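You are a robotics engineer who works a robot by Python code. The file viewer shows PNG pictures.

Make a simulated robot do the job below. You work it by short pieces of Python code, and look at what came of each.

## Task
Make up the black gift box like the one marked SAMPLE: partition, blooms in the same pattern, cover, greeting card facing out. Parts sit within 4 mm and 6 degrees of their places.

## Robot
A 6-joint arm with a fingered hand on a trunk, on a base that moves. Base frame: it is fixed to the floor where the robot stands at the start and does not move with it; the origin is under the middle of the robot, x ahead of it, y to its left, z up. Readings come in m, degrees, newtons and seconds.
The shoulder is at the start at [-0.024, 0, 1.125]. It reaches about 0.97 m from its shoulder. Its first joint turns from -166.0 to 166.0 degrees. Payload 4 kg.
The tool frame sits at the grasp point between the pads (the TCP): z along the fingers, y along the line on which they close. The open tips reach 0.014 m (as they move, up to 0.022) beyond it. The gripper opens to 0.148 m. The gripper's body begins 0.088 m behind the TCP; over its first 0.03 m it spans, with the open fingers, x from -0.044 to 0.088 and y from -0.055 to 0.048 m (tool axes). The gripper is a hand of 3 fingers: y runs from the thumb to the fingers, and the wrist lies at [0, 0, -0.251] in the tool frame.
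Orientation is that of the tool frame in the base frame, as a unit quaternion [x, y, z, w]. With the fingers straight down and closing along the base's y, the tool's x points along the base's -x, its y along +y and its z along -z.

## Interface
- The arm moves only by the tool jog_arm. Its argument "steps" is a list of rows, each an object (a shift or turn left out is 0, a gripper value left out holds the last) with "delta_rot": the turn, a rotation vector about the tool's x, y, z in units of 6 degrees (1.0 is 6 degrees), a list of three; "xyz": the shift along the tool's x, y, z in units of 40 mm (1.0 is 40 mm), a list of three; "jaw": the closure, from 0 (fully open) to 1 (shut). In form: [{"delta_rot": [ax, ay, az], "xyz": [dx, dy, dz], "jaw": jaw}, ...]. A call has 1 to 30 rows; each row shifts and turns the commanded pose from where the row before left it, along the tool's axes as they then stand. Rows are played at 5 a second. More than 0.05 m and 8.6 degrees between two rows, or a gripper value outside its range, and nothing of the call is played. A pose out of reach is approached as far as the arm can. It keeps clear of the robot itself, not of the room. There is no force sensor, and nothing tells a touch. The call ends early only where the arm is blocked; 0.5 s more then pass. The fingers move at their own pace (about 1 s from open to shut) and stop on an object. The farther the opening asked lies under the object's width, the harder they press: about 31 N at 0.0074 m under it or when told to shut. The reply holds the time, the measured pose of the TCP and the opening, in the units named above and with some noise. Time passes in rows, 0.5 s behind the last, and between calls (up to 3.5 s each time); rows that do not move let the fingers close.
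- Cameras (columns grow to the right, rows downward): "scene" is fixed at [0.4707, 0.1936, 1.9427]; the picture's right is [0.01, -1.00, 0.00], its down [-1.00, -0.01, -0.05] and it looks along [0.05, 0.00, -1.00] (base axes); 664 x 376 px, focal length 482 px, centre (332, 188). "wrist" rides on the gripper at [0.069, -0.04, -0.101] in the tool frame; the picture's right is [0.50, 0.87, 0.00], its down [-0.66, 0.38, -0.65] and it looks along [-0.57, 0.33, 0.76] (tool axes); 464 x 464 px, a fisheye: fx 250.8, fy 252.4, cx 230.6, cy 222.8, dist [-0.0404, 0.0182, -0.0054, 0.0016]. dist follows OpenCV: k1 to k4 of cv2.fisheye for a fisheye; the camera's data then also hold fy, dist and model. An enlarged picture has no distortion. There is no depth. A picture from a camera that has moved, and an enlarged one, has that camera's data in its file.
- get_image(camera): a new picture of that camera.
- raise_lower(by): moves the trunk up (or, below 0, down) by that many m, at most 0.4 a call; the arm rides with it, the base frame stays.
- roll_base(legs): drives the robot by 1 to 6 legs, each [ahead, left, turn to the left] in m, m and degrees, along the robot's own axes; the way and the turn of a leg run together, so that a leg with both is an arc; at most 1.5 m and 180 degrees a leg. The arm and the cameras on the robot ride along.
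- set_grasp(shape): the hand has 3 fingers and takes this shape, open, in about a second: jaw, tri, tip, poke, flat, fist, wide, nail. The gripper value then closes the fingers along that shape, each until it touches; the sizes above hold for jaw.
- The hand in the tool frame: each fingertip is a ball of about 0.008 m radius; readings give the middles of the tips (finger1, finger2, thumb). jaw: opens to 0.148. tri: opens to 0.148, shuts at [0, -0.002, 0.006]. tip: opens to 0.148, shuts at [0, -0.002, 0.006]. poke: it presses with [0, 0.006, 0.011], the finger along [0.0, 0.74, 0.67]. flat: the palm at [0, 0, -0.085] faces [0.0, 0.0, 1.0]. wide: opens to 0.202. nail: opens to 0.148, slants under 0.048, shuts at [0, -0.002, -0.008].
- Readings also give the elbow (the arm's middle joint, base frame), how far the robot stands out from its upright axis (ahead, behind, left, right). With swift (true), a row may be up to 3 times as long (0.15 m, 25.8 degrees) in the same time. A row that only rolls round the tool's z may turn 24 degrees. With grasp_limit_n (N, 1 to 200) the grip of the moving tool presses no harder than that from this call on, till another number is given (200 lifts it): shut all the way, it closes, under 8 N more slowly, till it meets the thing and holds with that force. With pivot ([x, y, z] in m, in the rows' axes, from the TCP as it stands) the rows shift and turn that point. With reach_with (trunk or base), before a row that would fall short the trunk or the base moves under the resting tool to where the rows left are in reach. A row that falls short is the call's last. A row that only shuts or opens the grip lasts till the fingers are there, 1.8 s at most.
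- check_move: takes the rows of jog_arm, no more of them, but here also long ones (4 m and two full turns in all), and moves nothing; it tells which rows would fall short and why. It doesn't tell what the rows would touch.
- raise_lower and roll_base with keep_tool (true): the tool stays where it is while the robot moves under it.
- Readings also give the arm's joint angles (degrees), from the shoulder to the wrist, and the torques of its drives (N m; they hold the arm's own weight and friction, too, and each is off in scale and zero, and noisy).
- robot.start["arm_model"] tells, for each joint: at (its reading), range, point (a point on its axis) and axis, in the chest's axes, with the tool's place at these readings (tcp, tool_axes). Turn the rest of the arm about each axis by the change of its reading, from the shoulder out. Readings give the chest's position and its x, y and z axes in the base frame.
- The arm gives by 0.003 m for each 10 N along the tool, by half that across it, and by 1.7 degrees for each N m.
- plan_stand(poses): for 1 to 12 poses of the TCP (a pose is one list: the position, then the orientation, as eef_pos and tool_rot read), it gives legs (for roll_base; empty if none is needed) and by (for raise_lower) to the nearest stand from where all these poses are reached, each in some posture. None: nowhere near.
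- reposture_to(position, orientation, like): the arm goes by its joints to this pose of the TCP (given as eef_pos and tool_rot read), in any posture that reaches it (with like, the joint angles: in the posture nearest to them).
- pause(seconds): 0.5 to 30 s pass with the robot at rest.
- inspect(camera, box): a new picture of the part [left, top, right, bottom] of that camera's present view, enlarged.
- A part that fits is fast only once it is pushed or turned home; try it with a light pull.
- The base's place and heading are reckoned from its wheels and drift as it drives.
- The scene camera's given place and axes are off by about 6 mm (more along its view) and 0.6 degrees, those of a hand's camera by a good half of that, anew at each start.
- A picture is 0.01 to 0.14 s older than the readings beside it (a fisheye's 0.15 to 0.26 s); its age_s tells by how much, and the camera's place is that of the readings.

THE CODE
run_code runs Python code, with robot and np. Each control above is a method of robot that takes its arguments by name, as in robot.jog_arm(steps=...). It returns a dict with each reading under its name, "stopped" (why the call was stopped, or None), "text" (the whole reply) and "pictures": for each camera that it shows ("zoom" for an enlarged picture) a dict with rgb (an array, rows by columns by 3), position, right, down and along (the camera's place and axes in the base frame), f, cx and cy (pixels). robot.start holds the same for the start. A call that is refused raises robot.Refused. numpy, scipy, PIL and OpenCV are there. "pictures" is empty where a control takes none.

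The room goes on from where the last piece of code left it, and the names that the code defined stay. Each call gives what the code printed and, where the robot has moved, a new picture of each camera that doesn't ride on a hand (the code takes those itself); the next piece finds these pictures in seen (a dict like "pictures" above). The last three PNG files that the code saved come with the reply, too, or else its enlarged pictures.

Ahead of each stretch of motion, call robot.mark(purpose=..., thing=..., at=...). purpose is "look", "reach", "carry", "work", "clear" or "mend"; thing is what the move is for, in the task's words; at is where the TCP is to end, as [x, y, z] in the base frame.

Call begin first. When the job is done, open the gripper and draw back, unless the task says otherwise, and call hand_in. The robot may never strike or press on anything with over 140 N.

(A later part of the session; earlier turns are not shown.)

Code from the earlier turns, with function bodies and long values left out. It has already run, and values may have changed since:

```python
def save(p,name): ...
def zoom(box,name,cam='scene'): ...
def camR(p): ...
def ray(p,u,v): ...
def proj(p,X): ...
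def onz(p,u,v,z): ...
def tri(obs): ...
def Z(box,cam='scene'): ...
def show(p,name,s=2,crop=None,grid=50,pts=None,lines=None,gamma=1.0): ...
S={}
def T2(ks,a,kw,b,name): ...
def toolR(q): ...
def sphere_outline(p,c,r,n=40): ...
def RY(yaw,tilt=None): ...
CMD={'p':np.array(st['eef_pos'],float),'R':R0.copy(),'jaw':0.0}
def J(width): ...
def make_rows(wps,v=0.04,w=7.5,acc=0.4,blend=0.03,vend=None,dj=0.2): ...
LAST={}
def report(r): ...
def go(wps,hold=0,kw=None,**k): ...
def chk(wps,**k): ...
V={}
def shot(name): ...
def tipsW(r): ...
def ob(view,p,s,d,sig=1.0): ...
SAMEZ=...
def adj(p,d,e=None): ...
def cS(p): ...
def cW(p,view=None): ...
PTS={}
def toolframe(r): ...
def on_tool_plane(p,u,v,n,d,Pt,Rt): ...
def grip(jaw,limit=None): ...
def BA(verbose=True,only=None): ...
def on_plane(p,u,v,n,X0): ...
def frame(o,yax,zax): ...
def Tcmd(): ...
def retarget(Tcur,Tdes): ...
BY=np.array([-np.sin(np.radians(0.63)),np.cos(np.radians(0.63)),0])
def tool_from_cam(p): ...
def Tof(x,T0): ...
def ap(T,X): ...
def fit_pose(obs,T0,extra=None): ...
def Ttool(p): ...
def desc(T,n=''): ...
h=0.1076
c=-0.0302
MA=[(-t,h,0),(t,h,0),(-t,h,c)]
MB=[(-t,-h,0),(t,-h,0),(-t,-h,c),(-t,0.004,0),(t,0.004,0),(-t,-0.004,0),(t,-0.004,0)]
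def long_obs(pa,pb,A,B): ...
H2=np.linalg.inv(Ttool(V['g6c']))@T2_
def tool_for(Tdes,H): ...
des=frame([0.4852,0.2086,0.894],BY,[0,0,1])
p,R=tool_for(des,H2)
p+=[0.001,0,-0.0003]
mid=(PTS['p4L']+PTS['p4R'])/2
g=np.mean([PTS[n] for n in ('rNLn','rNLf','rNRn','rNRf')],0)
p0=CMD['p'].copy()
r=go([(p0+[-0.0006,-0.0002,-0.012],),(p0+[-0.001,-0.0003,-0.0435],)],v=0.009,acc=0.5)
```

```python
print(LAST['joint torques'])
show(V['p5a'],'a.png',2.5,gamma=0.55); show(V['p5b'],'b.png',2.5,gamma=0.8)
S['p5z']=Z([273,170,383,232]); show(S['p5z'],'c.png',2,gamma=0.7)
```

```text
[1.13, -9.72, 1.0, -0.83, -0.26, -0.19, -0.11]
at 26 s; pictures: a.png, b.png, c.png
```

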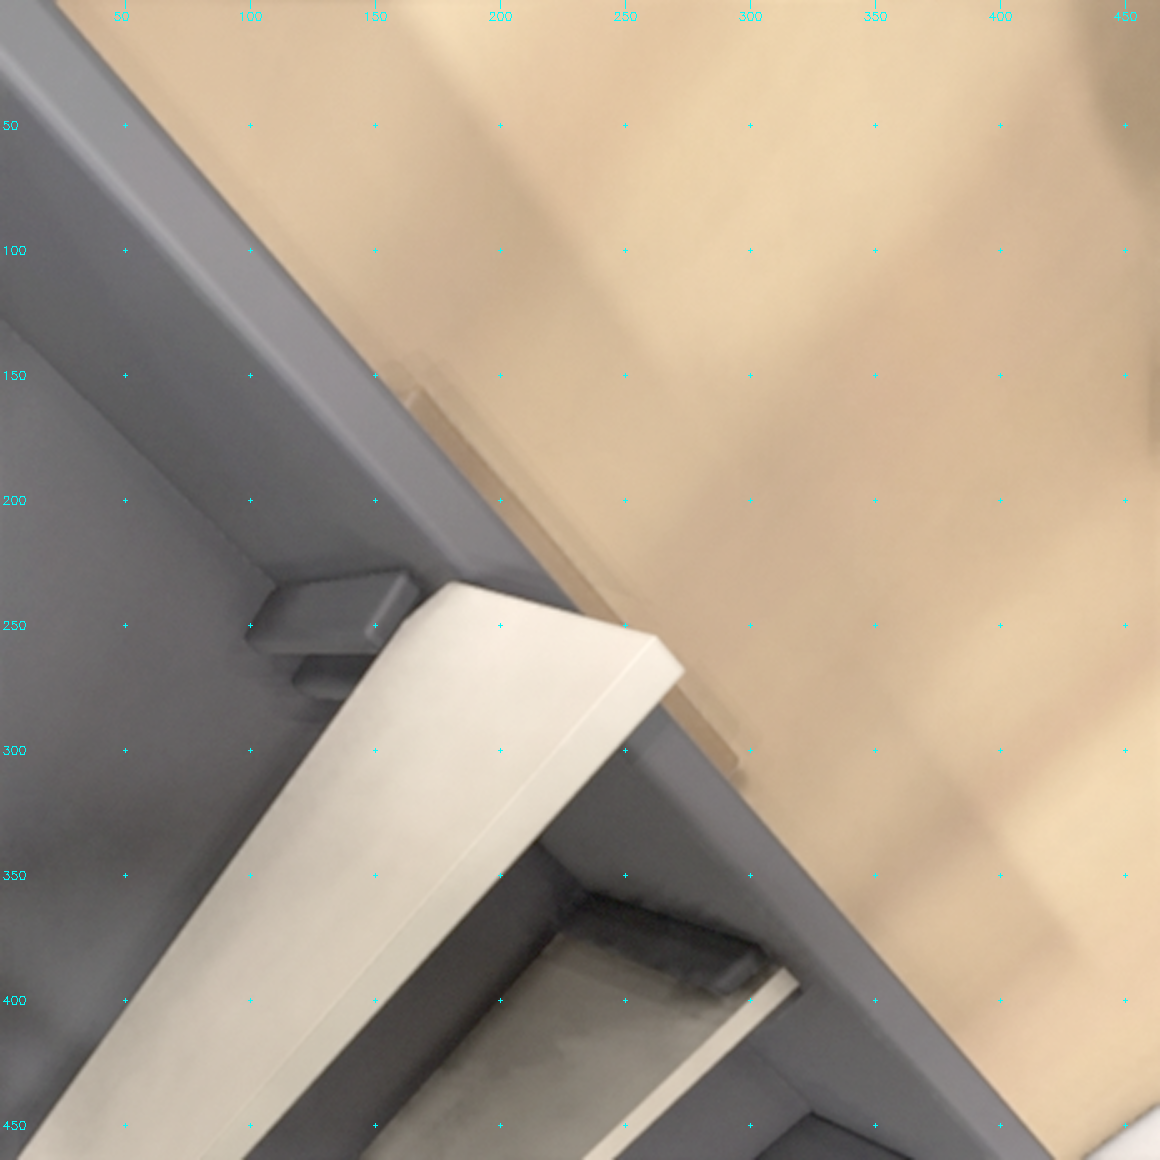

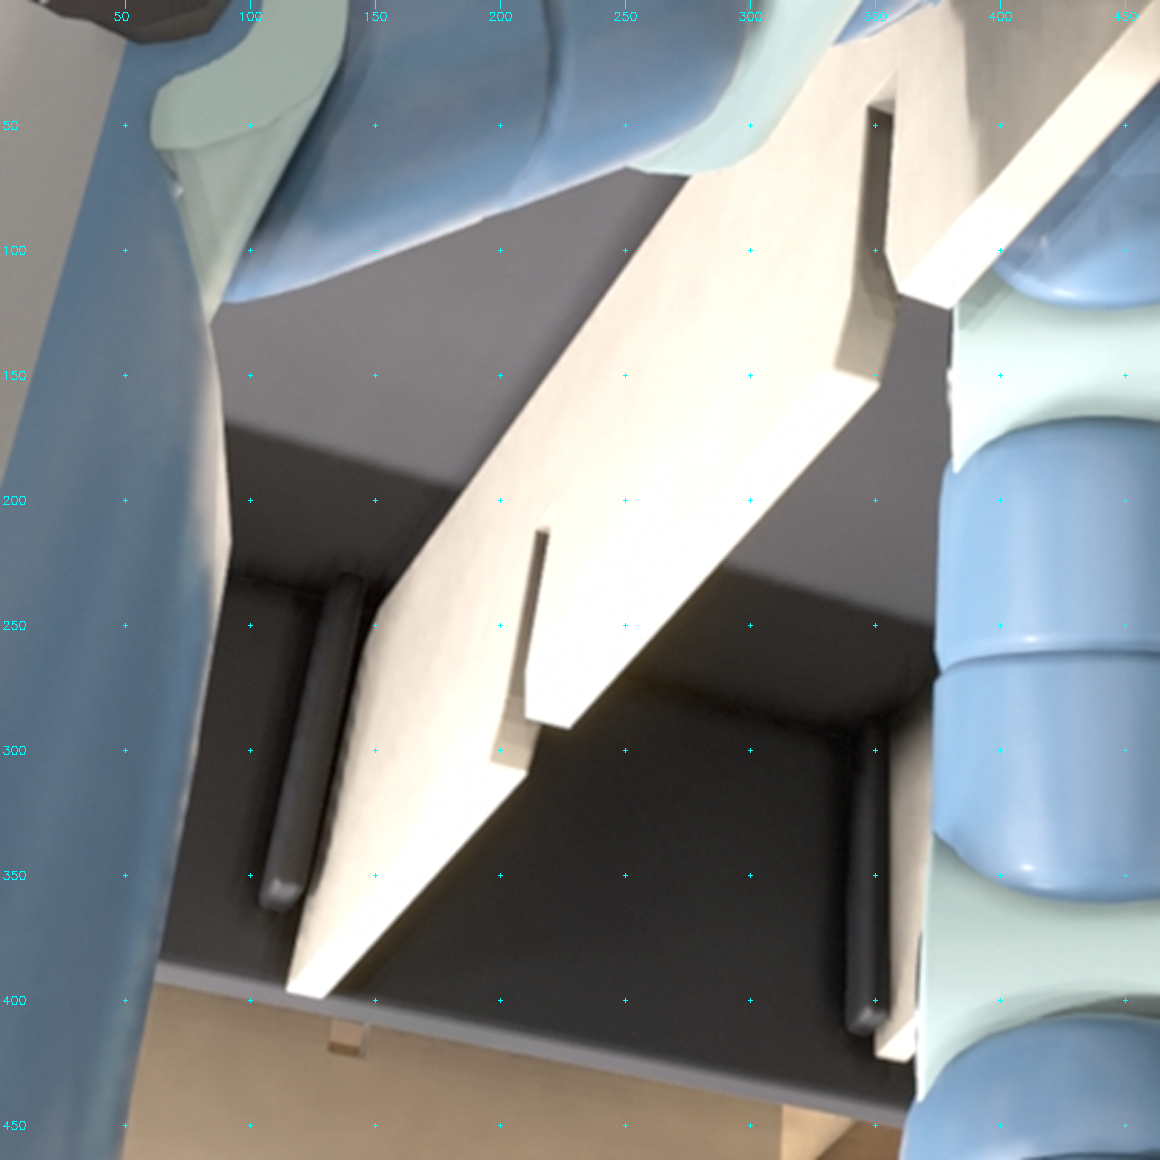

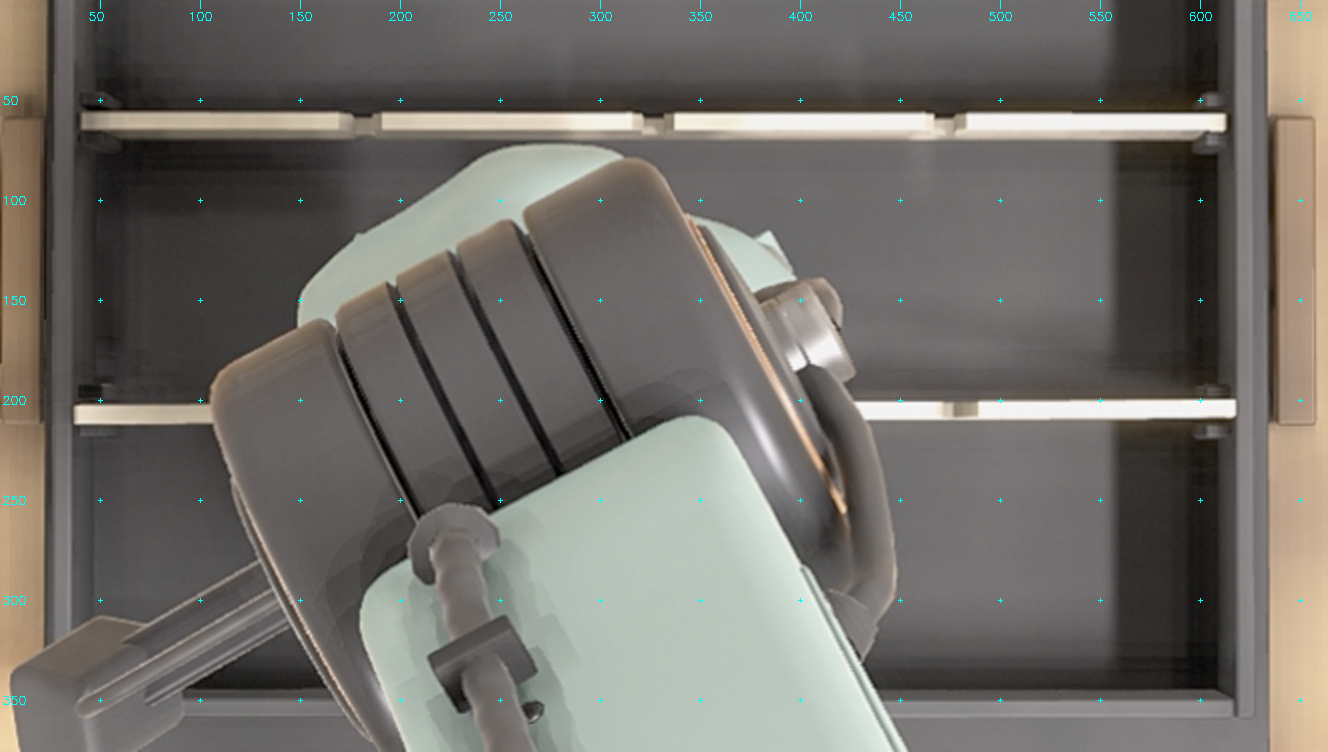

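```python
ob('p5',V['p5a'],2.5,dict(p5L=(669,653),rNLn=(392,610),AL=(790,977)))
ob('p5',V['p5b'],2.5,dict(p5R=(307,993),rNRn=(283,893),rFRn=(867,1018),AR=(893,1058)))
ob('S',S['p5z'],2,dict(p5L=(75,413),p5R=(1235,407)))
BA(only=['p5','A'])
def long_obs(pa,pb,A,B,view=None): return [(cW(pa,view),X,u/2.5,v/2.5) for X,(u,v) in zip(MA,A)]+[(cW(pb,view),X,u/2.5,v/2.5) for X,(u,v) in zip(MB,B)]
T5=fit_pose(long_obs(V['p5a'],V['p5b'],[(654,636),(685,671),(453,582)],[(288,990),(326,997),(363,655),(900,292),(950,309),(833,371),(879,385)],'p5')+[(cS(S['p5z']),(0,h,0),75/2,413/2),(cS(S['p5z']),(0,-h,0),1235/2,407/2)],des); desc(T5)
print(ap(T5,[(0,h,0),(0,h,c),(0,-h,0),(0,-h,c)]))
T4=fit_pose(long_obs(V['p4a'],V['p4b'],[(488,589),(514,617),(328,606)],[(264,1045),(301,1053),(336,712),(900,140),(948,158),(836,234),(880,248)],'p4')+[(cS(S['p4z']),(0,h,0),51/2,409/2),(cS(S['p4z']),(0,-h,0),1245/2,407/2)],des); desc(T4)
print(ap(T4,[(0,h,0),(0,h,c),(0,-h,0),(0,-h,c)]))
# inner wall edges at the near guide, from the scene picture
for nm,p in (('p4z',S['p4z']),):
    for u in (53,75,1238,1256): print(u,onz(cS(p),u/2,450/2,0.8545))
```

```text
rms 0.5644793032977538 
S [ 2.7475 -3.4692 -0.215 ] [-0.1399 -0.3426 -0.2528] 
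W [-1.4968  1.6378  2.9459] [-0.0696  0.198   0.0215] sd [0.7299 1.4287 1.583 ] [0.0957 0.1092 0.1128]
g1 [ 0.74  0.41 -0.79] [ 0.05  0.03 -0.  ]
g2 [-0.34  0.4  -0.  ] [-0.05  0.    0.07]
g3 [ 0.34 -0.47 -0.36] [-0.01 -0.02 -0.02]
h1 [-0.7  -0.36  1.17] [ 0.03  0.04 -0.01]
p1 [ 0.72 -0.4  -0.98] [ 0.17 -0.06  0.04]
p2 [-0.46 -0.14  0.81] [ 0.    0.04 -0.05]
p4 [ 0.34 -0.27 -0.08] [-0.   -0.03  0.02]
p5 [-0.81  0.7   0.4 ] [-0.05 -0.02 -0.01]
w0 [ 0.08  0.23 -0.06] [ 0.03 -0.09  0.  ]
  big rNLn S [-3.   0.2]
AL [0.5385 0.316  0.8512] [0.9 0.8 2.1]
AR [0.5409 0.1011 0.8513] [0.7 0.7 2.1]
p5L [0.4835 0.3128 0.8826] [0.9 0.9 2.1]
p5R [0.4869 0.0997 0.8555] [0.7 0.7 2.1]
fit rms 0.56 px sd mm [0.06 0.06 0.07] deg [0.06 0.31 0.05]
 [0.4853 0.206  0.869 ] rot xyz [7.33 0.03 0.94]
[[0.4835 0.3127 0.8827]
 [0.4835 0.3166 0.8528]
 [0.487  0.0993 0.8553]
 [0.4869 0.1032 0.8253]]
fit rms 0.74 px sd mm [0.06 0.07 0.09] deg [0.07 0.34 0.05]
 [0.4854 0.2087 0.8937] rot xyz [ 0.14 -0.53  0.66]
[[0.4842 0.3163 0.894 ]
 [0.4844 0.3164 0.8638]
 [0.4867 0.1011 0.8935]
 [0.4869 0.1012 0.8633]]
53 [0.4767 0.3205 0.8545]
75 [0.4767 0.3164 0.8545]
1238 [0.479  0.099  0.8545]
1256 [0.479  0.0956 0.8545]
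at 26 s; pictures: none, as the robot has not moved
```

```python
T5n=fit_pose(long_obs(V['p5a'],V['p5b'],[(654,636),(685,671),(453,582)],[(288,990),(326,997),(363,655),(900,292),(950,309),(833,371),(879,385)]),des)
H5=np.linalg.inv(Ttool(V['p5a']))@T5n; desc(H5,'in hand')
robot.mark(purpose='mend',thing='long partition strip caught at the rim',at=[0.488,0.224,0.872])
bias=np.array([0.0016,0.0006,-0.0003])
Ta=T5.copy(); Ta[:3,3]+=[0,0,0.0015]
pa,Ra=tool_for(Ta,H5)
Tb=frame([0.4851,0.2078,0.8865],BY,[0,0,1]); pb,Rb=tool_for(Tb,H5); print(pa,pb,CMD['p'])
r=go([(pa+bias,Ra),(pb+bias,Rb)],v=0.007,w=2,acc=0.5,blend=0.003,hold=2)
print(r['fingertips'],r['joint torques'])
V['p6a']=Z([270,10,400,140],'wrist'); V['p6b']=Z([130,215,240,325],'wrist')
show(V['p6a'],'a.png',2.5,gamma=0.55); show(V['p6b'],'b.png',2.5,gamma=0.8)
S['p6z']=Z([273,170,383,232]); show(S['p6z'],'c.png',2,gamma=0.7)
```

```text
fit rms 0.46 px sd mm [0.06 0.06 0.07] deg [0.06 0.31 0.05]
in hand [-0.0193 -0.0018 -0.0143] rot xyz [-173.45   -3.47   89.65]
[0.4877 0.2256 0.8567] [0.4876 0.2254 0.8703] [0.4883 0.2257 0.8445]
t 27.8 pos [0.488  0.2241 0.8704] err mm [-1.2 -1.9  0.4] rot err [ 0.11 -0.12  0.1 ] w 0.0022 stop None
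[[0.0043, 0.0041, 0.0061], [-0.0058, 0.0041, 0.0045], [0.0, -0.0088, 0.0047]] [-0.65, -20.56, 1.08, -5.74, -0.12, 0.05, -0.09]
at 28 s; pictures: scene, a.png, b.png, c.png
```

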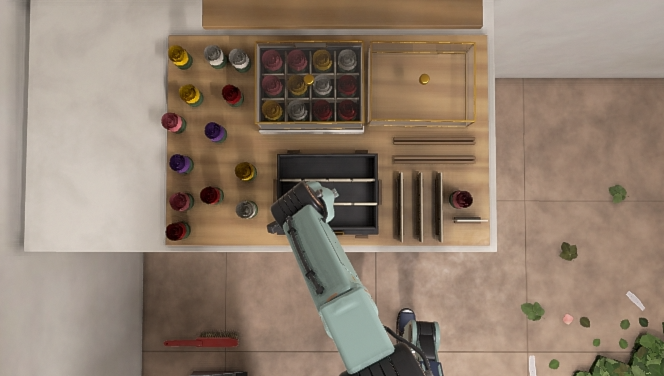

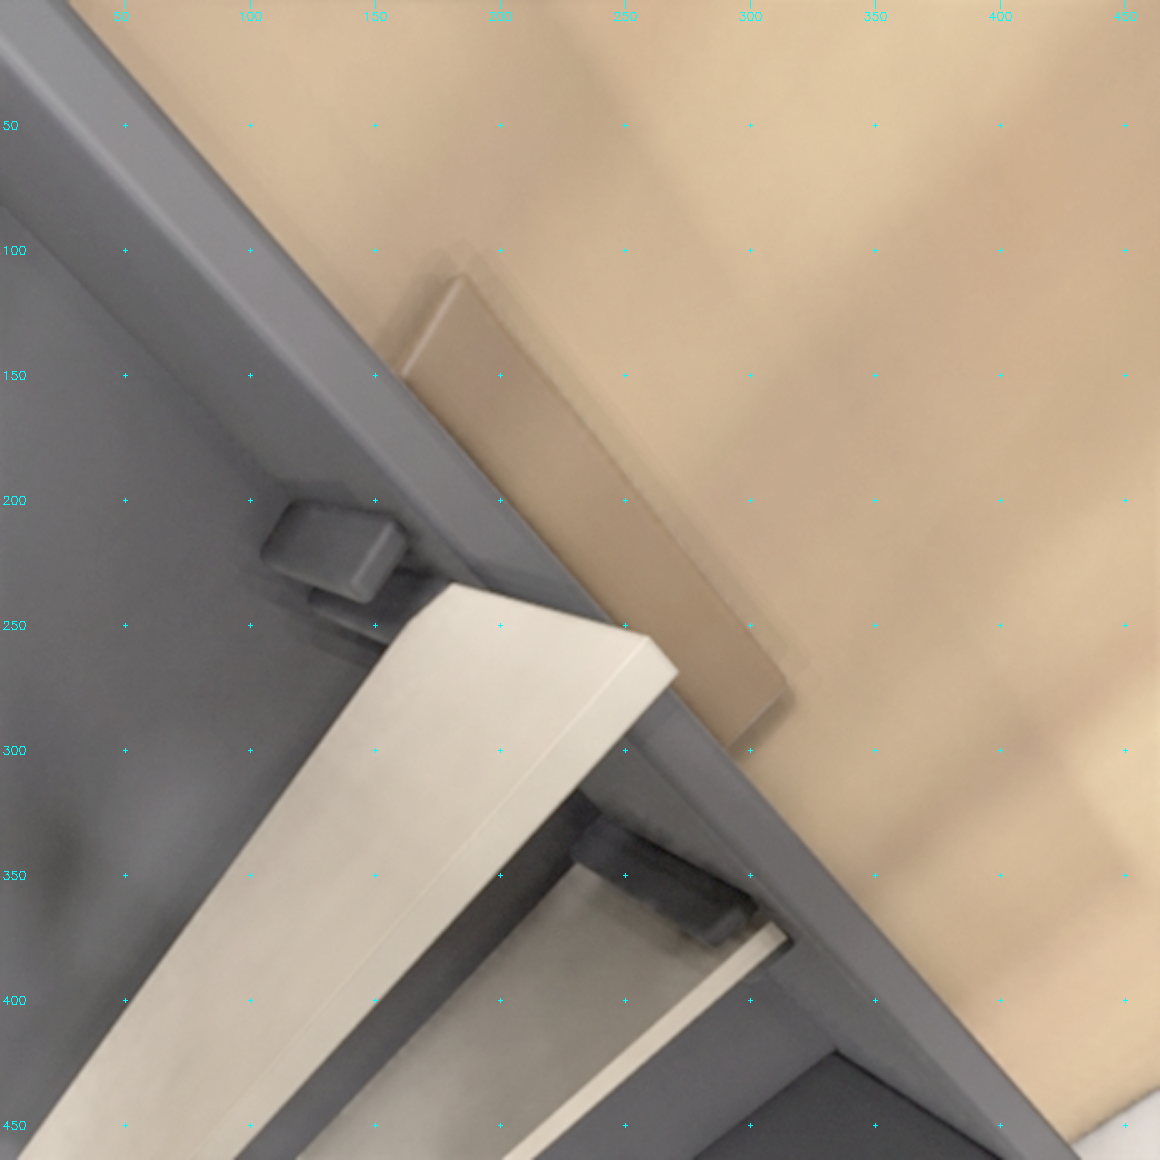

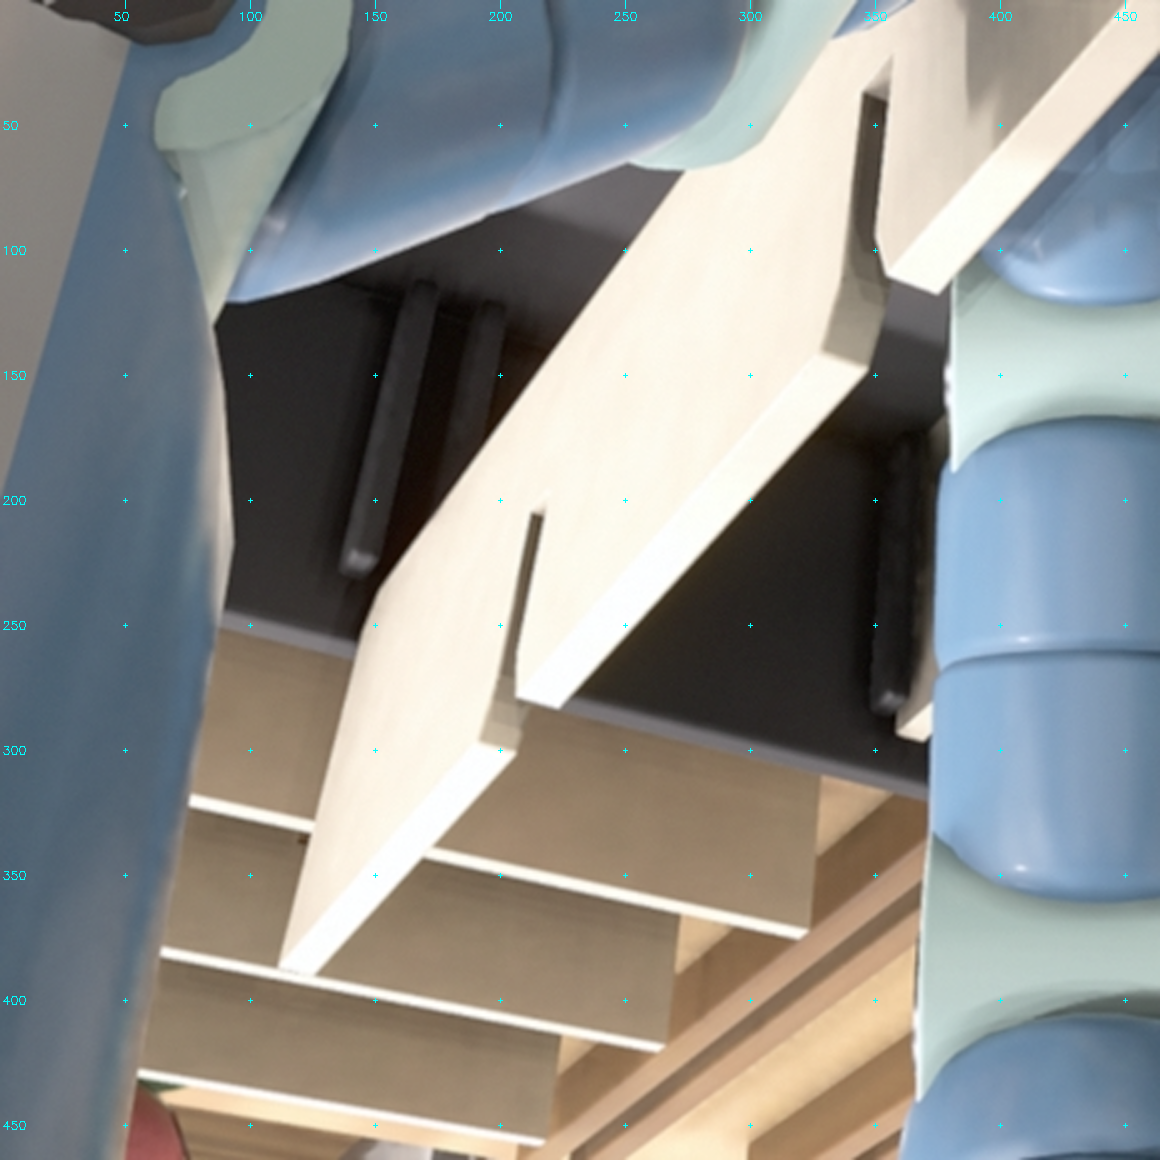

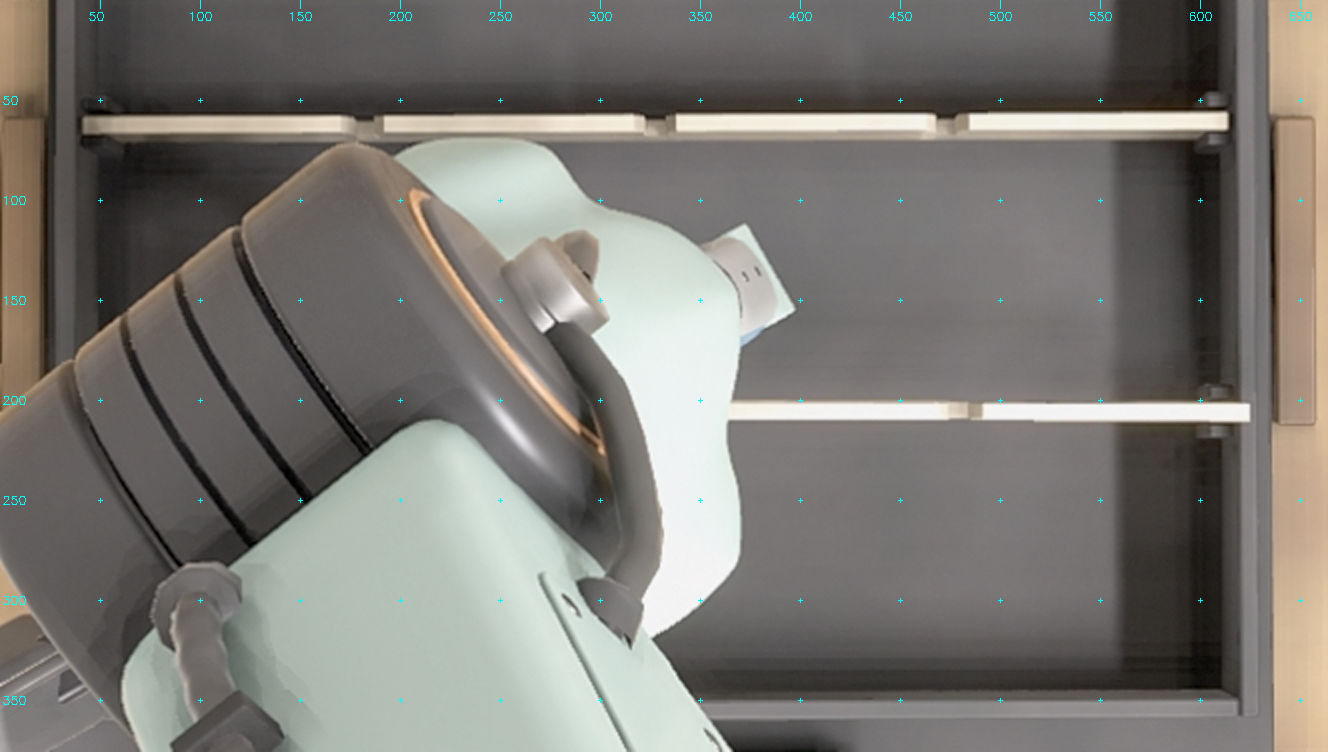

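```python
ob('p6',V['p6a'],2.5,dict(rNLn=(380,560),AL=(779,931)),1.5)
ob('p6',V['p6b'],2.5,dict(rNRn=(360,562),rFRn=(890,703),AR=(912,738),S1f=(806,933),S2f=(663,1047),S3f=(543,1141)),1.5)
BA(verbose=False)
T6=fit_pose(long_obs(V['p6a'],V['p6b'],[(648,635),(679,672),(453,583)],[(279,967),(316,974),(362,630),(887,275),(938,293),(821,349),(868,367)],'p6')+[(cS(S['p6z']),(0,-h,0),1249/2,411/2)],des); desc(T6)
print(ap(T6,[(0,h,0),(0,h,c),(0,-h,0),(0,-h,c)]))
for u in (76,1240): print(u,onz(cS(S['p6z']),u/2,450/2,0.8545))
q=cW(V['p6a'],'p6'); print('inner wall edge by wrist',[onz(q,u/2.5,v/2.5,0.8545) for u,v in ((250,325),(700,805))])
```

```text
rms 0.5528138205467648 
S [ 2.7781 -3.4863  0.027 ] [-0.1371 -0.3504 -0.2508] 
W [-1.4159  1.1887  3.5647] [-0.0607  0.1949  0.0349] sd [0.7222 1.3514 1.5491] [0.0898 0.1051 0.1097]
g1 [ 0.77  0.43 -0.9 ] [0.05 0.03 0.  ]
g2 [-0.32  0.42 -0.09] [-0.06  0.01  0.07]
g3 [ 0.24 -0.47 -0.42] [-0.01 -0.01 -0.01]
h1 [-0.7  -0.36  1.13] [ 0.03  0.03 -0.01]
p1 [ 0.72 -0.25 -1.11] [ 0.18 -0.06  0.06]
p2 [-0.41  0.03  0.69] [ 0.01  0.04 -0.04]
p4 [ 0.24 -0.13 -0.25] [ 0.   -0.04  0.05]
p5 [-0.93  0.85  0.2 ] [-0.05 -0.03  0.03]
p6 [ 0.22 -0.58  0.85] [-0.01  0.01 -0.15]
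w0 [ 0.04  0.18 -0.03] [ 0.02 -0.1   0.01]
  big rNLn S [-2.9  0.4]
fit rms 0.72 px sd mm [0.06 0.06 0.07] deg [0.06 0.31 0.05]
 [0.4853 0.2071 0.8849] rot xyz [ 0.65 -1.07  0.32]
[[0.4846 0.3147 0.8862]
 [0.4852 0.3151 0.856 ]
 [0.4859 0.0995 0.8837]
 [0.4864 0.0999 0.8535]]
76 [0.4768 0.3163 0.8545]
1240 [0.479  0.0988 0.8545]
inner wall edge by wrist [array([0.4605, 0.3163, 0.8545]), array([0.5169, 0.3172, 0.8545])]
at 28 s; pictures: none, as the robot has not moved
```

```python
robot.mark(purpose='carry',thing='long partition strip into the near guides',at=[0.488,0.225,0.836])
p,R=retarget(T6,frame([0.4849,0.2073,0.882],BY,[0,0,1])); print(p-CMD['p'])
r=go([(p,R),(p+[0,0,-0.011],)],v=0.005,w=1,acc=0.5,blend=0.001)
print(r['joint torques'])
V['p7a']=Z([270,10,400,140],'wrist'); V['p7b']=Z([130,215,240,325],'wrist')
show(V['p7a'],'a.png',1.5,gamma=0.55); show(V['p7b'],'b.png',1.5,gamma=0.8)
```

```text
[-0.0007  0.     -0.0032]
t 29.1 pos [0.4885 0.2256 0.8555] err mm [-0.  -0.4 -0.2] rot err [0.1  0.14 0.18] w 0.0022 stop None
[-0.38, -21.33, 0.92, -5.84, -0.16, 0.03, -0.12]
at 29 s; pictures: scene, a.png, b.png
```

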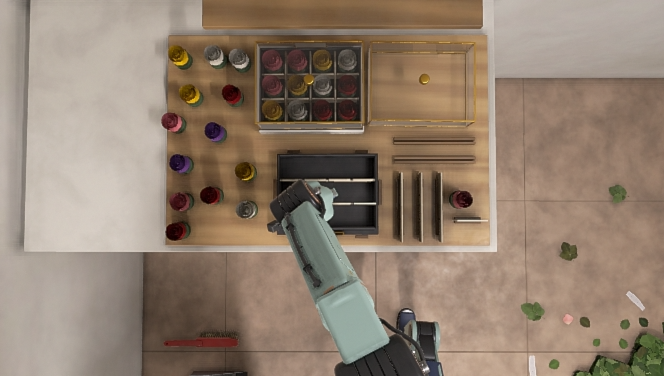

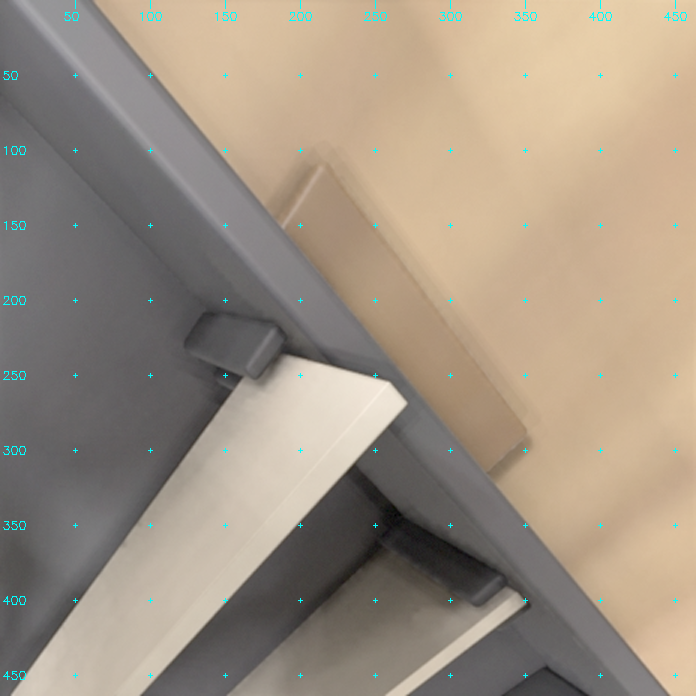

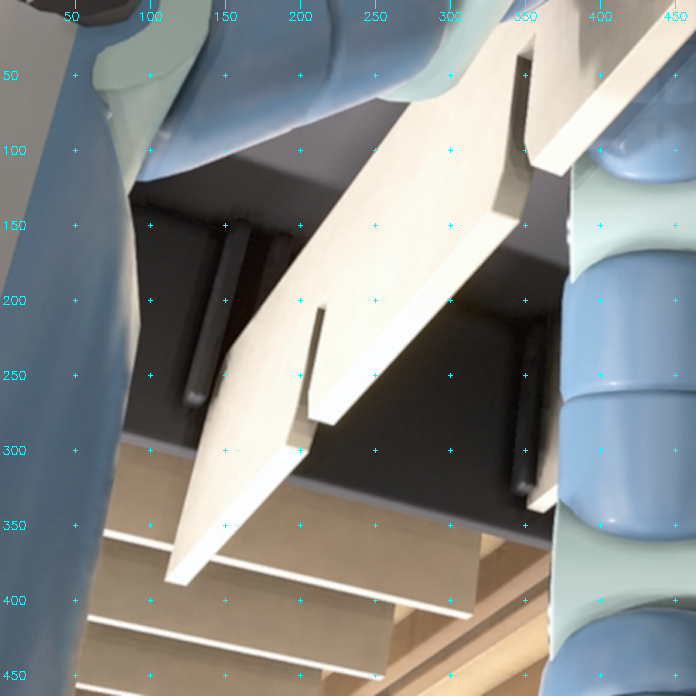

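```python
p0=CMD['p'].copy()
r=go([(p0+[-0.0003,0,-0.0195],)],v=0.008,acc=0.5)
print(r['joint torques'])
if r['eef_pos'][2]-CMD['p'][2]<0.004:
    robot.mark(purpose='clear',thing='long partition strip',at=[0.488,0.226,0.89])
    r=grip(J(0.016))
    Rg=RY(180-0.6)
    c1=(PTS['S1f']+PTS['S1n'])/2; pg=np.array([c1[0],c1[1],0.8455-0.0062])-Rg@np.array([0,-0.0036,0.0056]); print(pg)
    robot.mark(purpose='reach',thing='first short partition strip',at=pg.tolist())
    p0=CMD['p'].copy()
    r=go([(p0+[0,0,0.058],),(pg+[0,0,0.045],Rg),(pg+[0.001,0.001,0.022],)],v=0.04,w=8,blend=0.02,hold=2)
    w=shot('s1'); show(cW(w),'a.png',2.5,pts=np.array([PTS[n] for n in ('S1f','S1n','S2f','S2n','S3f','S3n','cardL','cardR')]))
    S['l2z']=Z([273,170,383,232]); show(S['l2z'],'b.png',2,gamma=0.7)
```

```text
t 30.2 pos [0.4859 0.2253 0.8372] err mm [-2.3 -0.7  1. ] rot err [0.1  0.14 0.18] w 0.0022 stop None
[-0.45, -21.41, 0.96, -5.67, -0.19, -0.01, -0.07]
t 31.3 pos [0.4859 0.2252 0.8374] err mm [-2.3 -0.8  1.2] rot err [0.1  0.14 0.18] w 0.0155 stop None
[[0.013, 0.0081, 0.0059], [-0.0136, 0.0076, 0.0047], [0.0006, -0.0164, 0.0059]]
[0.4794 0.0344 0.8449]
t 34.9 pos [0.4788 0.034  0.8676] err mm [-1.6 -1.4  0.7] rot err [0.  0.  0.2] w 0.0153 stop None
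at 35 s; pictures: scene, a.png, b.png
```

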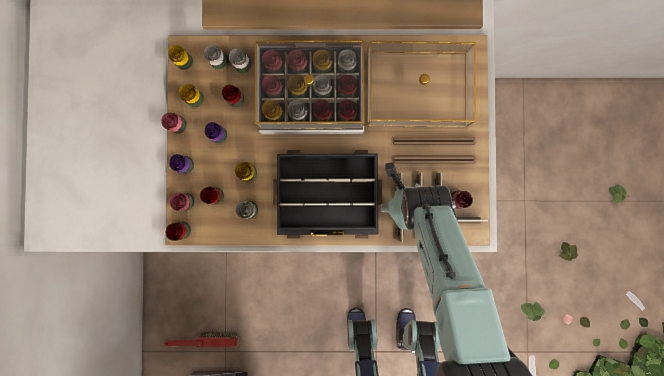

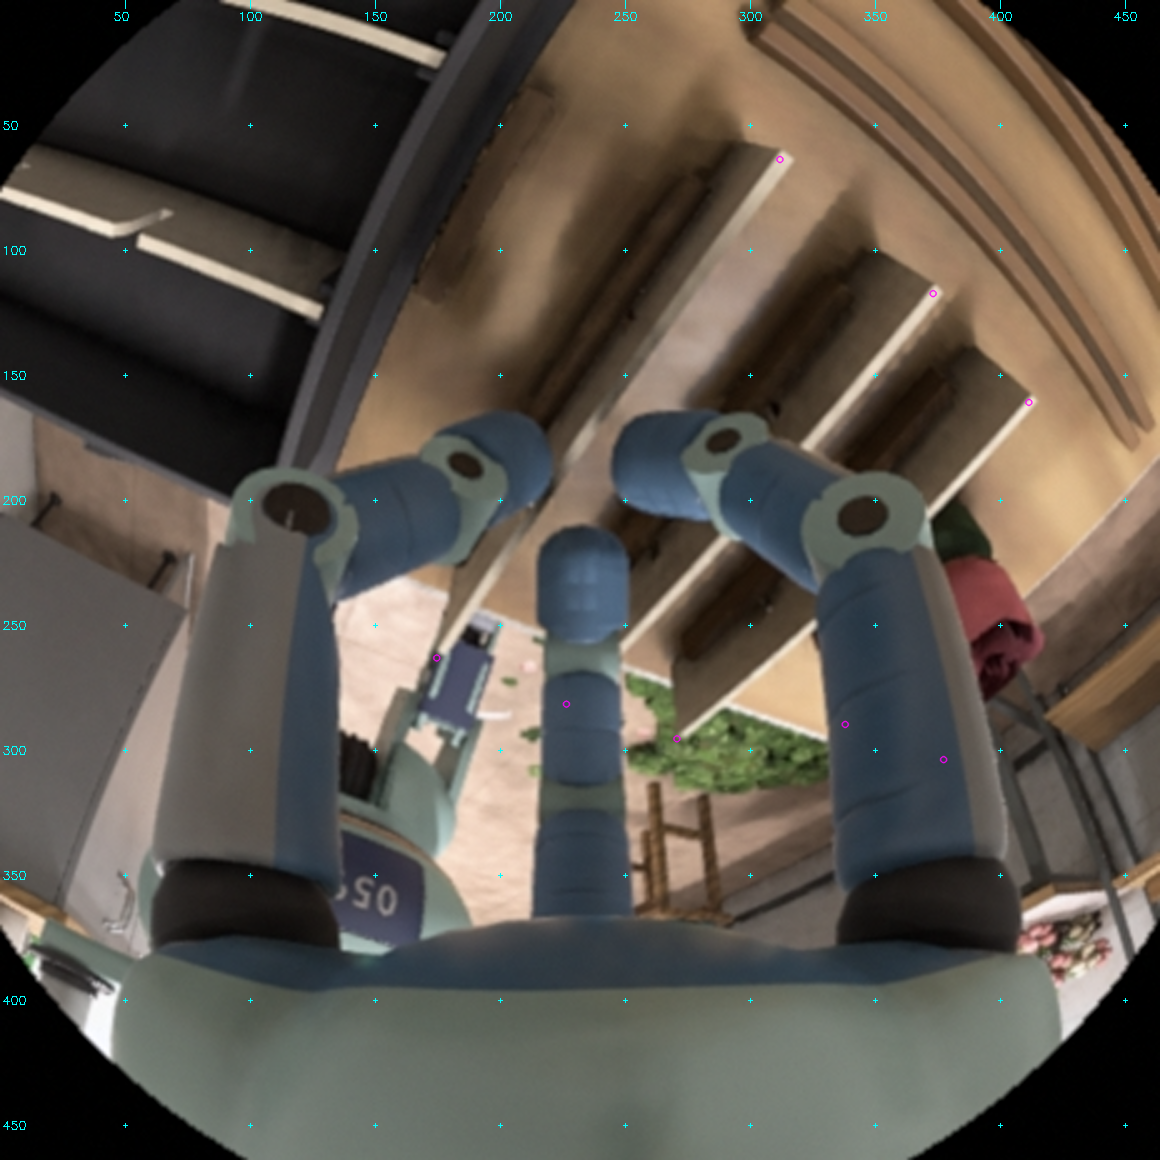

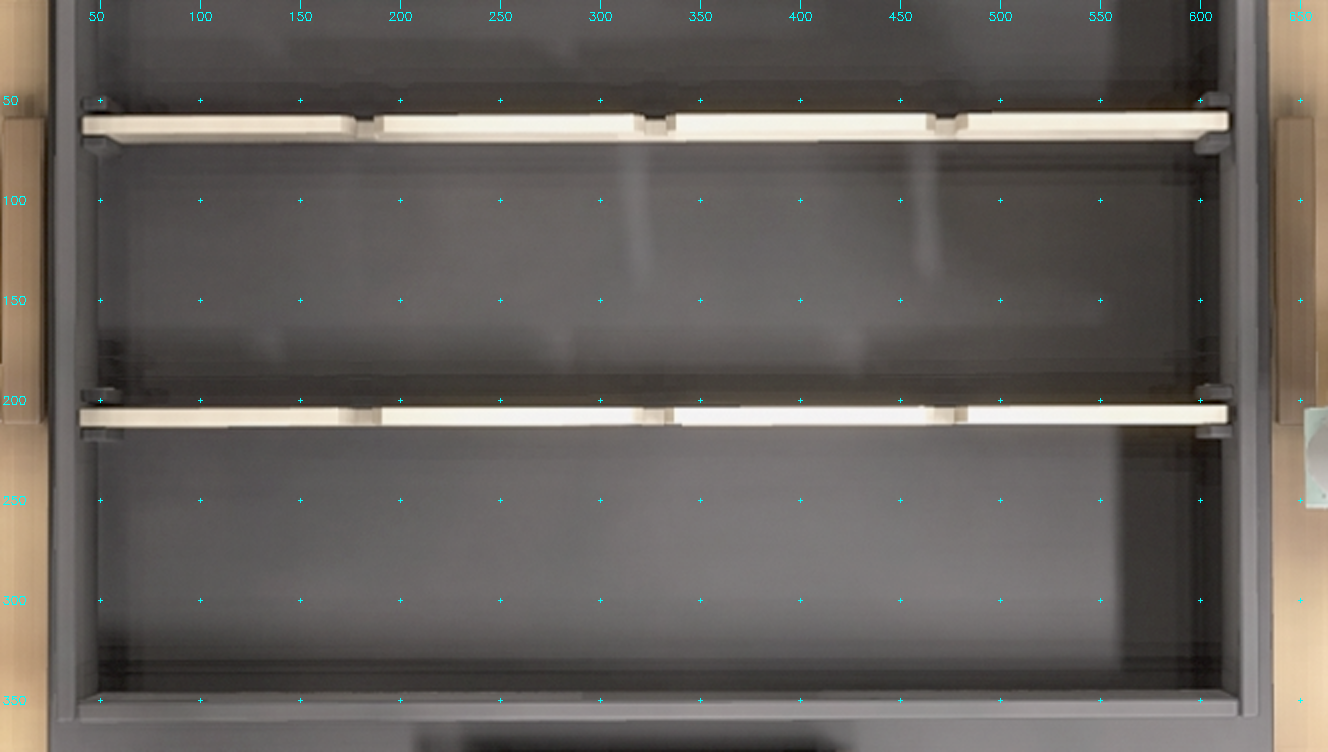

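```python
V['s1a']=Z([240,30,430,200],'wrist'); V['s1b']=Z([150,200,300,320],'wrist')
P_=np.array([PTS[n] for n in ('S1f','S1n','S2f','S2n','S3f','S3n')])
show(cW(V['s1a']),'a.png',2.5,pts=P_,gamma=0.7); show(cW(V['s1b']),'b.png',2.5,pts=P_)
S['l2y']=Z([273,148,383,210]); show(S['l2y'],'c.png',2,gamma=0.7)
```

```text
at 35 s; pictures: a.png, b.png, c.png
```

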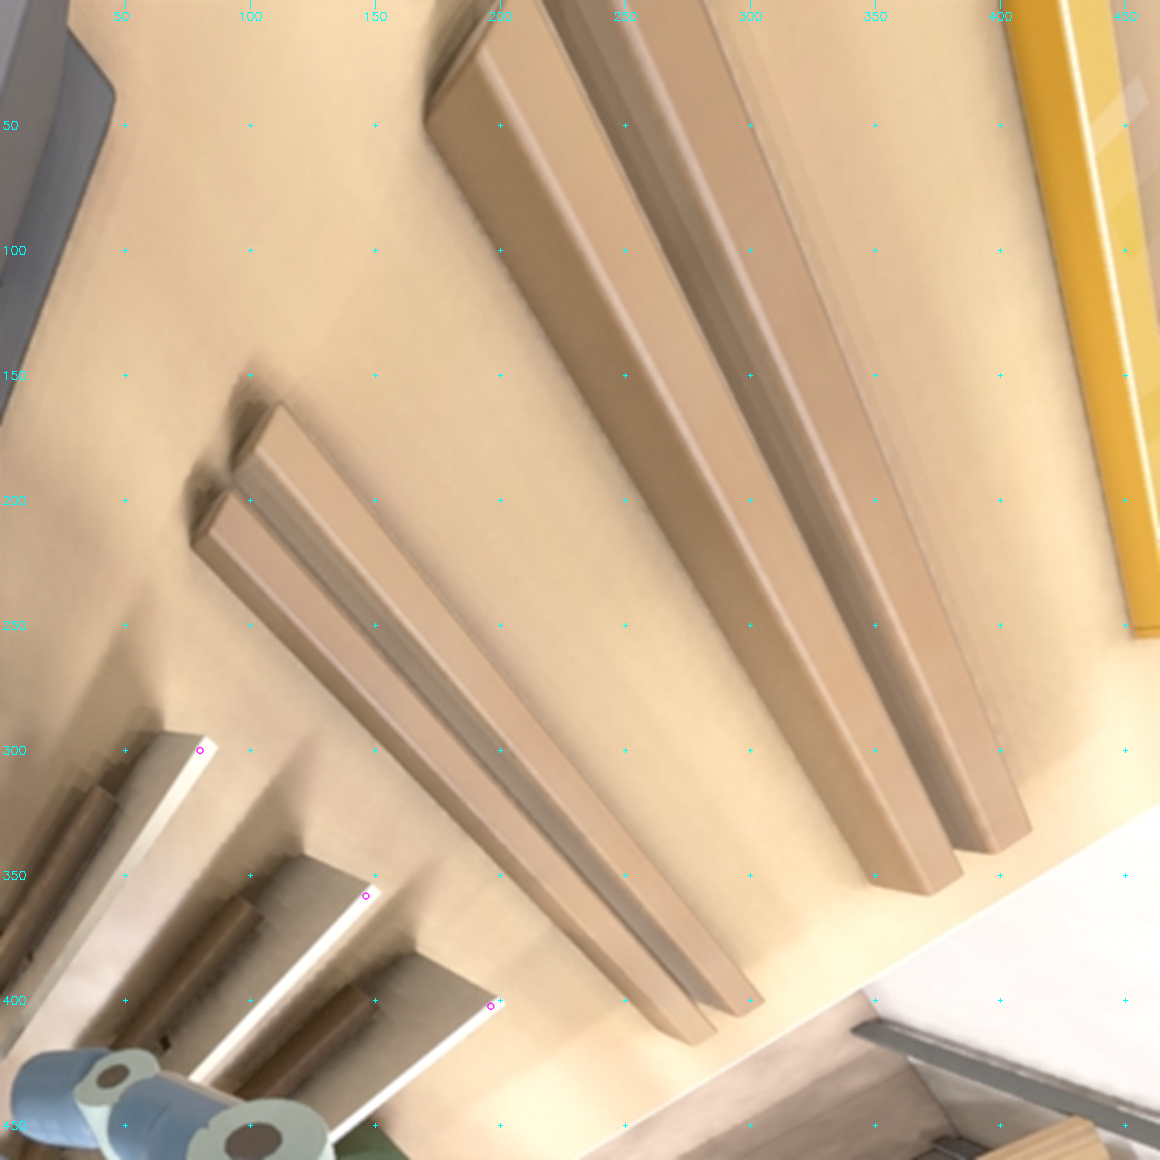

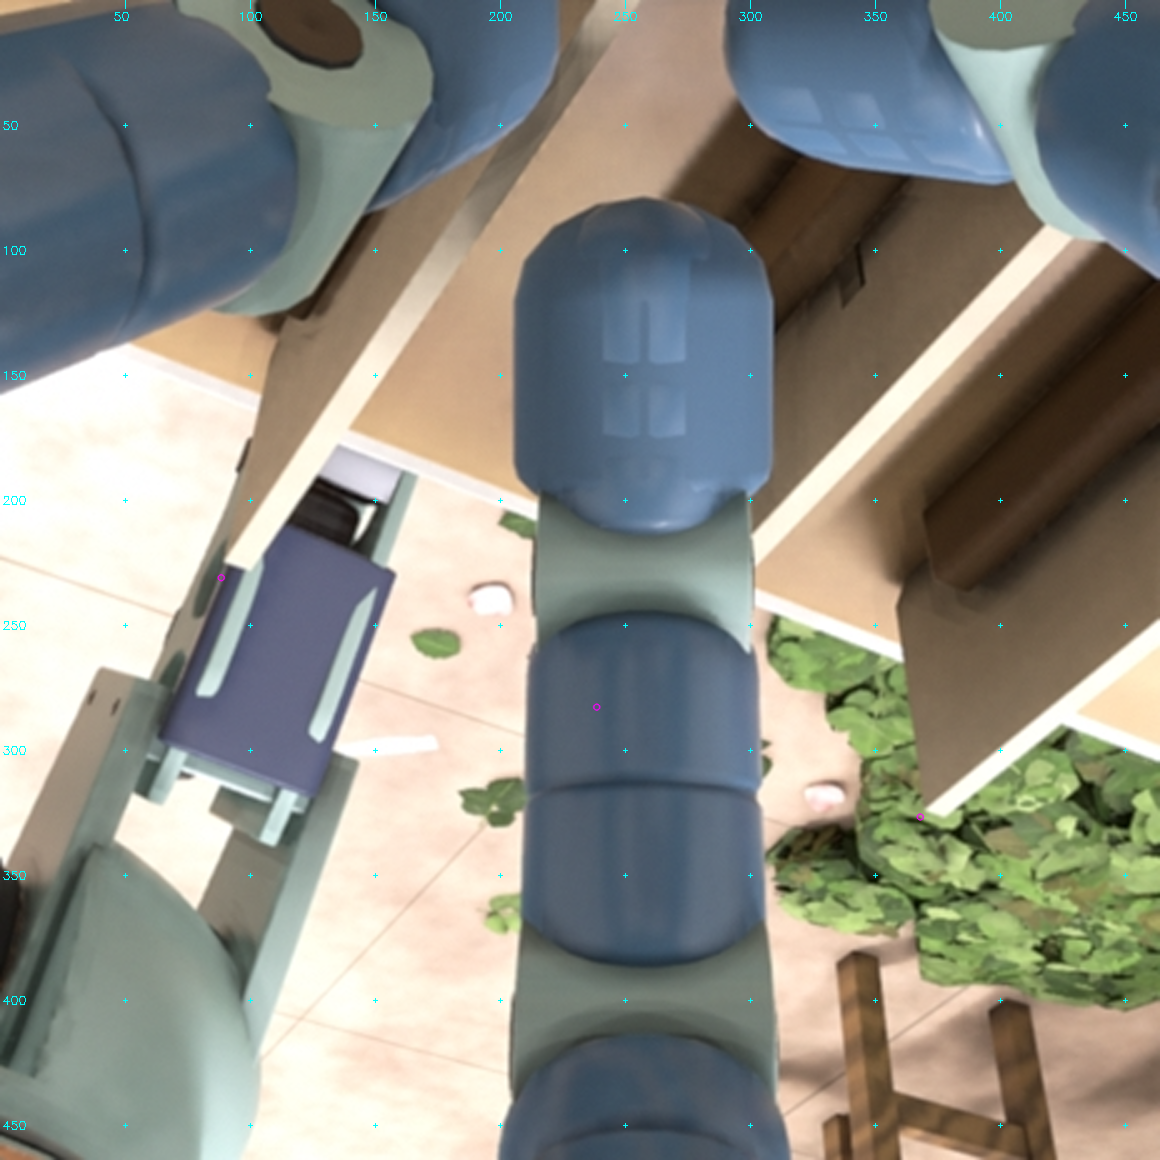

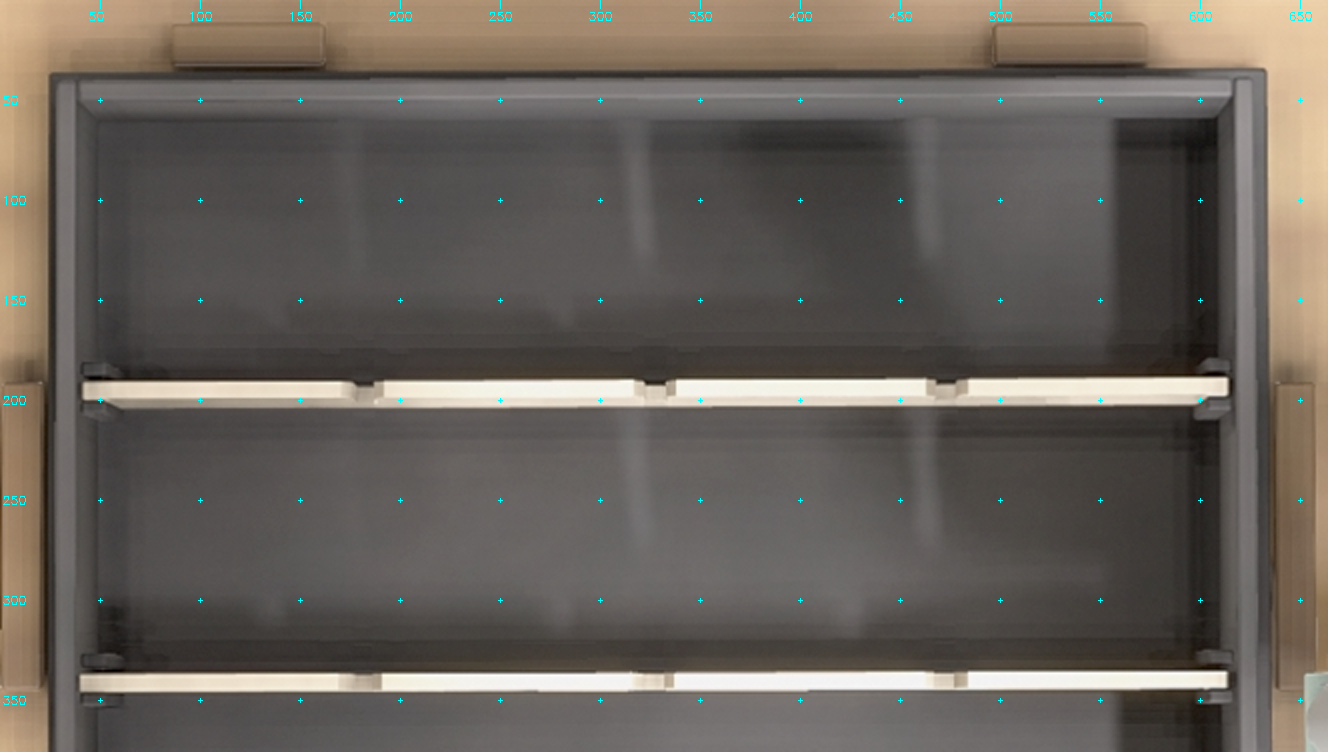

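```python
ob('s1',V['s1a'],2.5,dict(S1f=(211,742),S2f=(377,888),S3f=(502,1000)),0.7)
ob('s1',V['s1b'],2.5,dict(S1n=(236,567),S3n=(932,813)))
ob('S',S['l2y'],2,dict(A1a=(341,389),A1b=(384,389),A2a=(634,388),A2b=(676,388),A3a=(926,387),A3b=(968,387),aL=(83,390),aR=(1228,386),
  B1a=(338,682),B1b=(381,682),B2a=(632,681),B2b=(674,681),B3a=(925,680),B3b=(967,680),bL=(80,683),bR=(1227,679),vFL=(57,80),vFR=(1252,78),iFL=(77,98),iFR=(1233,95)))
ob('S',S['l2z'],2,dict(vNL=(58,720),vNR=(1257,716),iNL=(78,703),iNR=(1238,700)))
SAMEZ.append(['AL','AR','aL','aR','bL','bR']+[a+str(i)+b for a in 'AB' for i in (1,2,3) for b in 'ab'])
SAMEZ[1]+=['vFL','vFR','vNL','vNR','iFL','iFR','iNL','iNR']
BA(only=['S','A','B','a','b','v','i'])
```

```text
rms 0.5143127653190256 
S [ 3.1795 -3.352   1.4717] [-0.1087 -0.3279 -0.2354] 
W [-1.5034  1.5861  4.5498] [-0.0422  0.1564  0.0285] sd [0.4757 1.3486 1.5101] [0.0855 0.0972 0.1047]
g1 [ 0.82  0.57 -0.9 ] [0.05 0.02 0.01]
g2 [-0.26  0.55 -0.11] [-0.05 -0.    0.08]
g3 [ 0.18 -0.37 -0.47] [-0.01 -0.01 -0.  ]
h1 [-0.58 -0.2   1.07] [ 0.02  0.03 -0.02]
p1 [ 0.85 -0.28 -1.13] [ 0.18 -0.07  0.07]
p2 [-0.25 -0.    0.7 ] [ 0.01  0.03 -0.03]
p4 [ 0.41 -0.15 -0.23] [-0.01 -0.05  0.05]
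p5 [-0.78  0.82  0.26] [-0.05 -0.04  0.03]
p6 [ 0.36 -0.58  0.8 ] [-0.   -0.   -0.13]
s1 [-0.59  0.19  0.01] [ 0.04  0.02 -0.01]
w0 [-0.13 -0.33 -0.02] [-0.01 -0.07 -0.02]
  big rNLn S [-3.   0.5]
A1a [0.5391 0.2669 0.8498] [0.6 0.6 2. ]
A1b [0.5392 0.2588 0.8498] [0.6 0.6 2. ]
A2a [0.5399 0.2119 0.8498] [0.5 0.5 2. ]
A2b [0.5399 0.204  0.8498] [0.5 0.5 2. ]
A3a [0.5406 0.157  0.8498] [0.5 0.5 2. ]
A3b [0.5407 0.1491 0.8498] [0.5 0.5 2. ]
AL [0.5391 0.3153 0.8498] [0.6 0.6 2. ]
AR [0.5414 0.1004 0.8499] [0.4 0.5 2. ]
B1a [0.4841 0.2668 0.8498] [0.6 0.6 2. ]
B1b [0.4842 0.2587 0.8498] [0.6 0.6 2. ]
B2a [0.4848 0.2116 0.8498] [0.5 0.5 2. ]
B2b [0.4849 0.2038 0.8498] [0.5 0.5 2. ]
B3a [0.4856 0.1567 0.8498] [0.5 0.5 2. ]
B3b [0.4856 0.1489 0.8498] [0.5 0.5 2. ]
S1f [0.5593 0.0381 0.8449] [0.4 0.4 2. ]
S1n [0.4005 0.0365 0.8446] [0.5 0.4 2. ]
S2f [ 0.5597 -0.0071  0.8448] [0.4 0.4 2. ]
S2n [ 0.4009 -0.0084  0.8448] [0.5 0.4 2. ]
S3f [ 0.56   -0.0521  0.8448] [0.5 0.5 2. ]
S3n [ 0.4014 -0.0534  0.8446] [0.5 0.5 2. ]
aL [0.5385 0.3154 0.8498] [0.6 0.6 2. ]
aR [0.5413 0.1003 0.8498] [0.5 0.5 2. ]
bL [0.4834 0.3152 0.8498] [0.6 0.6 2. ]
bR [0.4863 0.1002 0.8498] [0.5 0.5 2. ]
iFL [0.5932 0.317  0.8533] [0.7 0.7 2. ]
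iFR [0.5958 0.1    0.8533] [0.5 0.5 2. ]
iNL [0.4301 0.3144 0.8533] [0.6 0.6 2. ]
iNR [0.4329 0.0981 0.8533] [0.5 0.5 2. ]
vFL [0.5965 0.3208 0.8533] [0.7 0.7 2. ]
vFR [0.599  0.0965 0.8533] [0.5 0.5 2. ]
vNL [0.4269 0.3181 0.8533] [0.6 0.6 2. ]
vNR [0.43   0.0945 0.8533] [0.5 0.5 2. ]
at 35 s; pictures: none, as the robot has not moved
```

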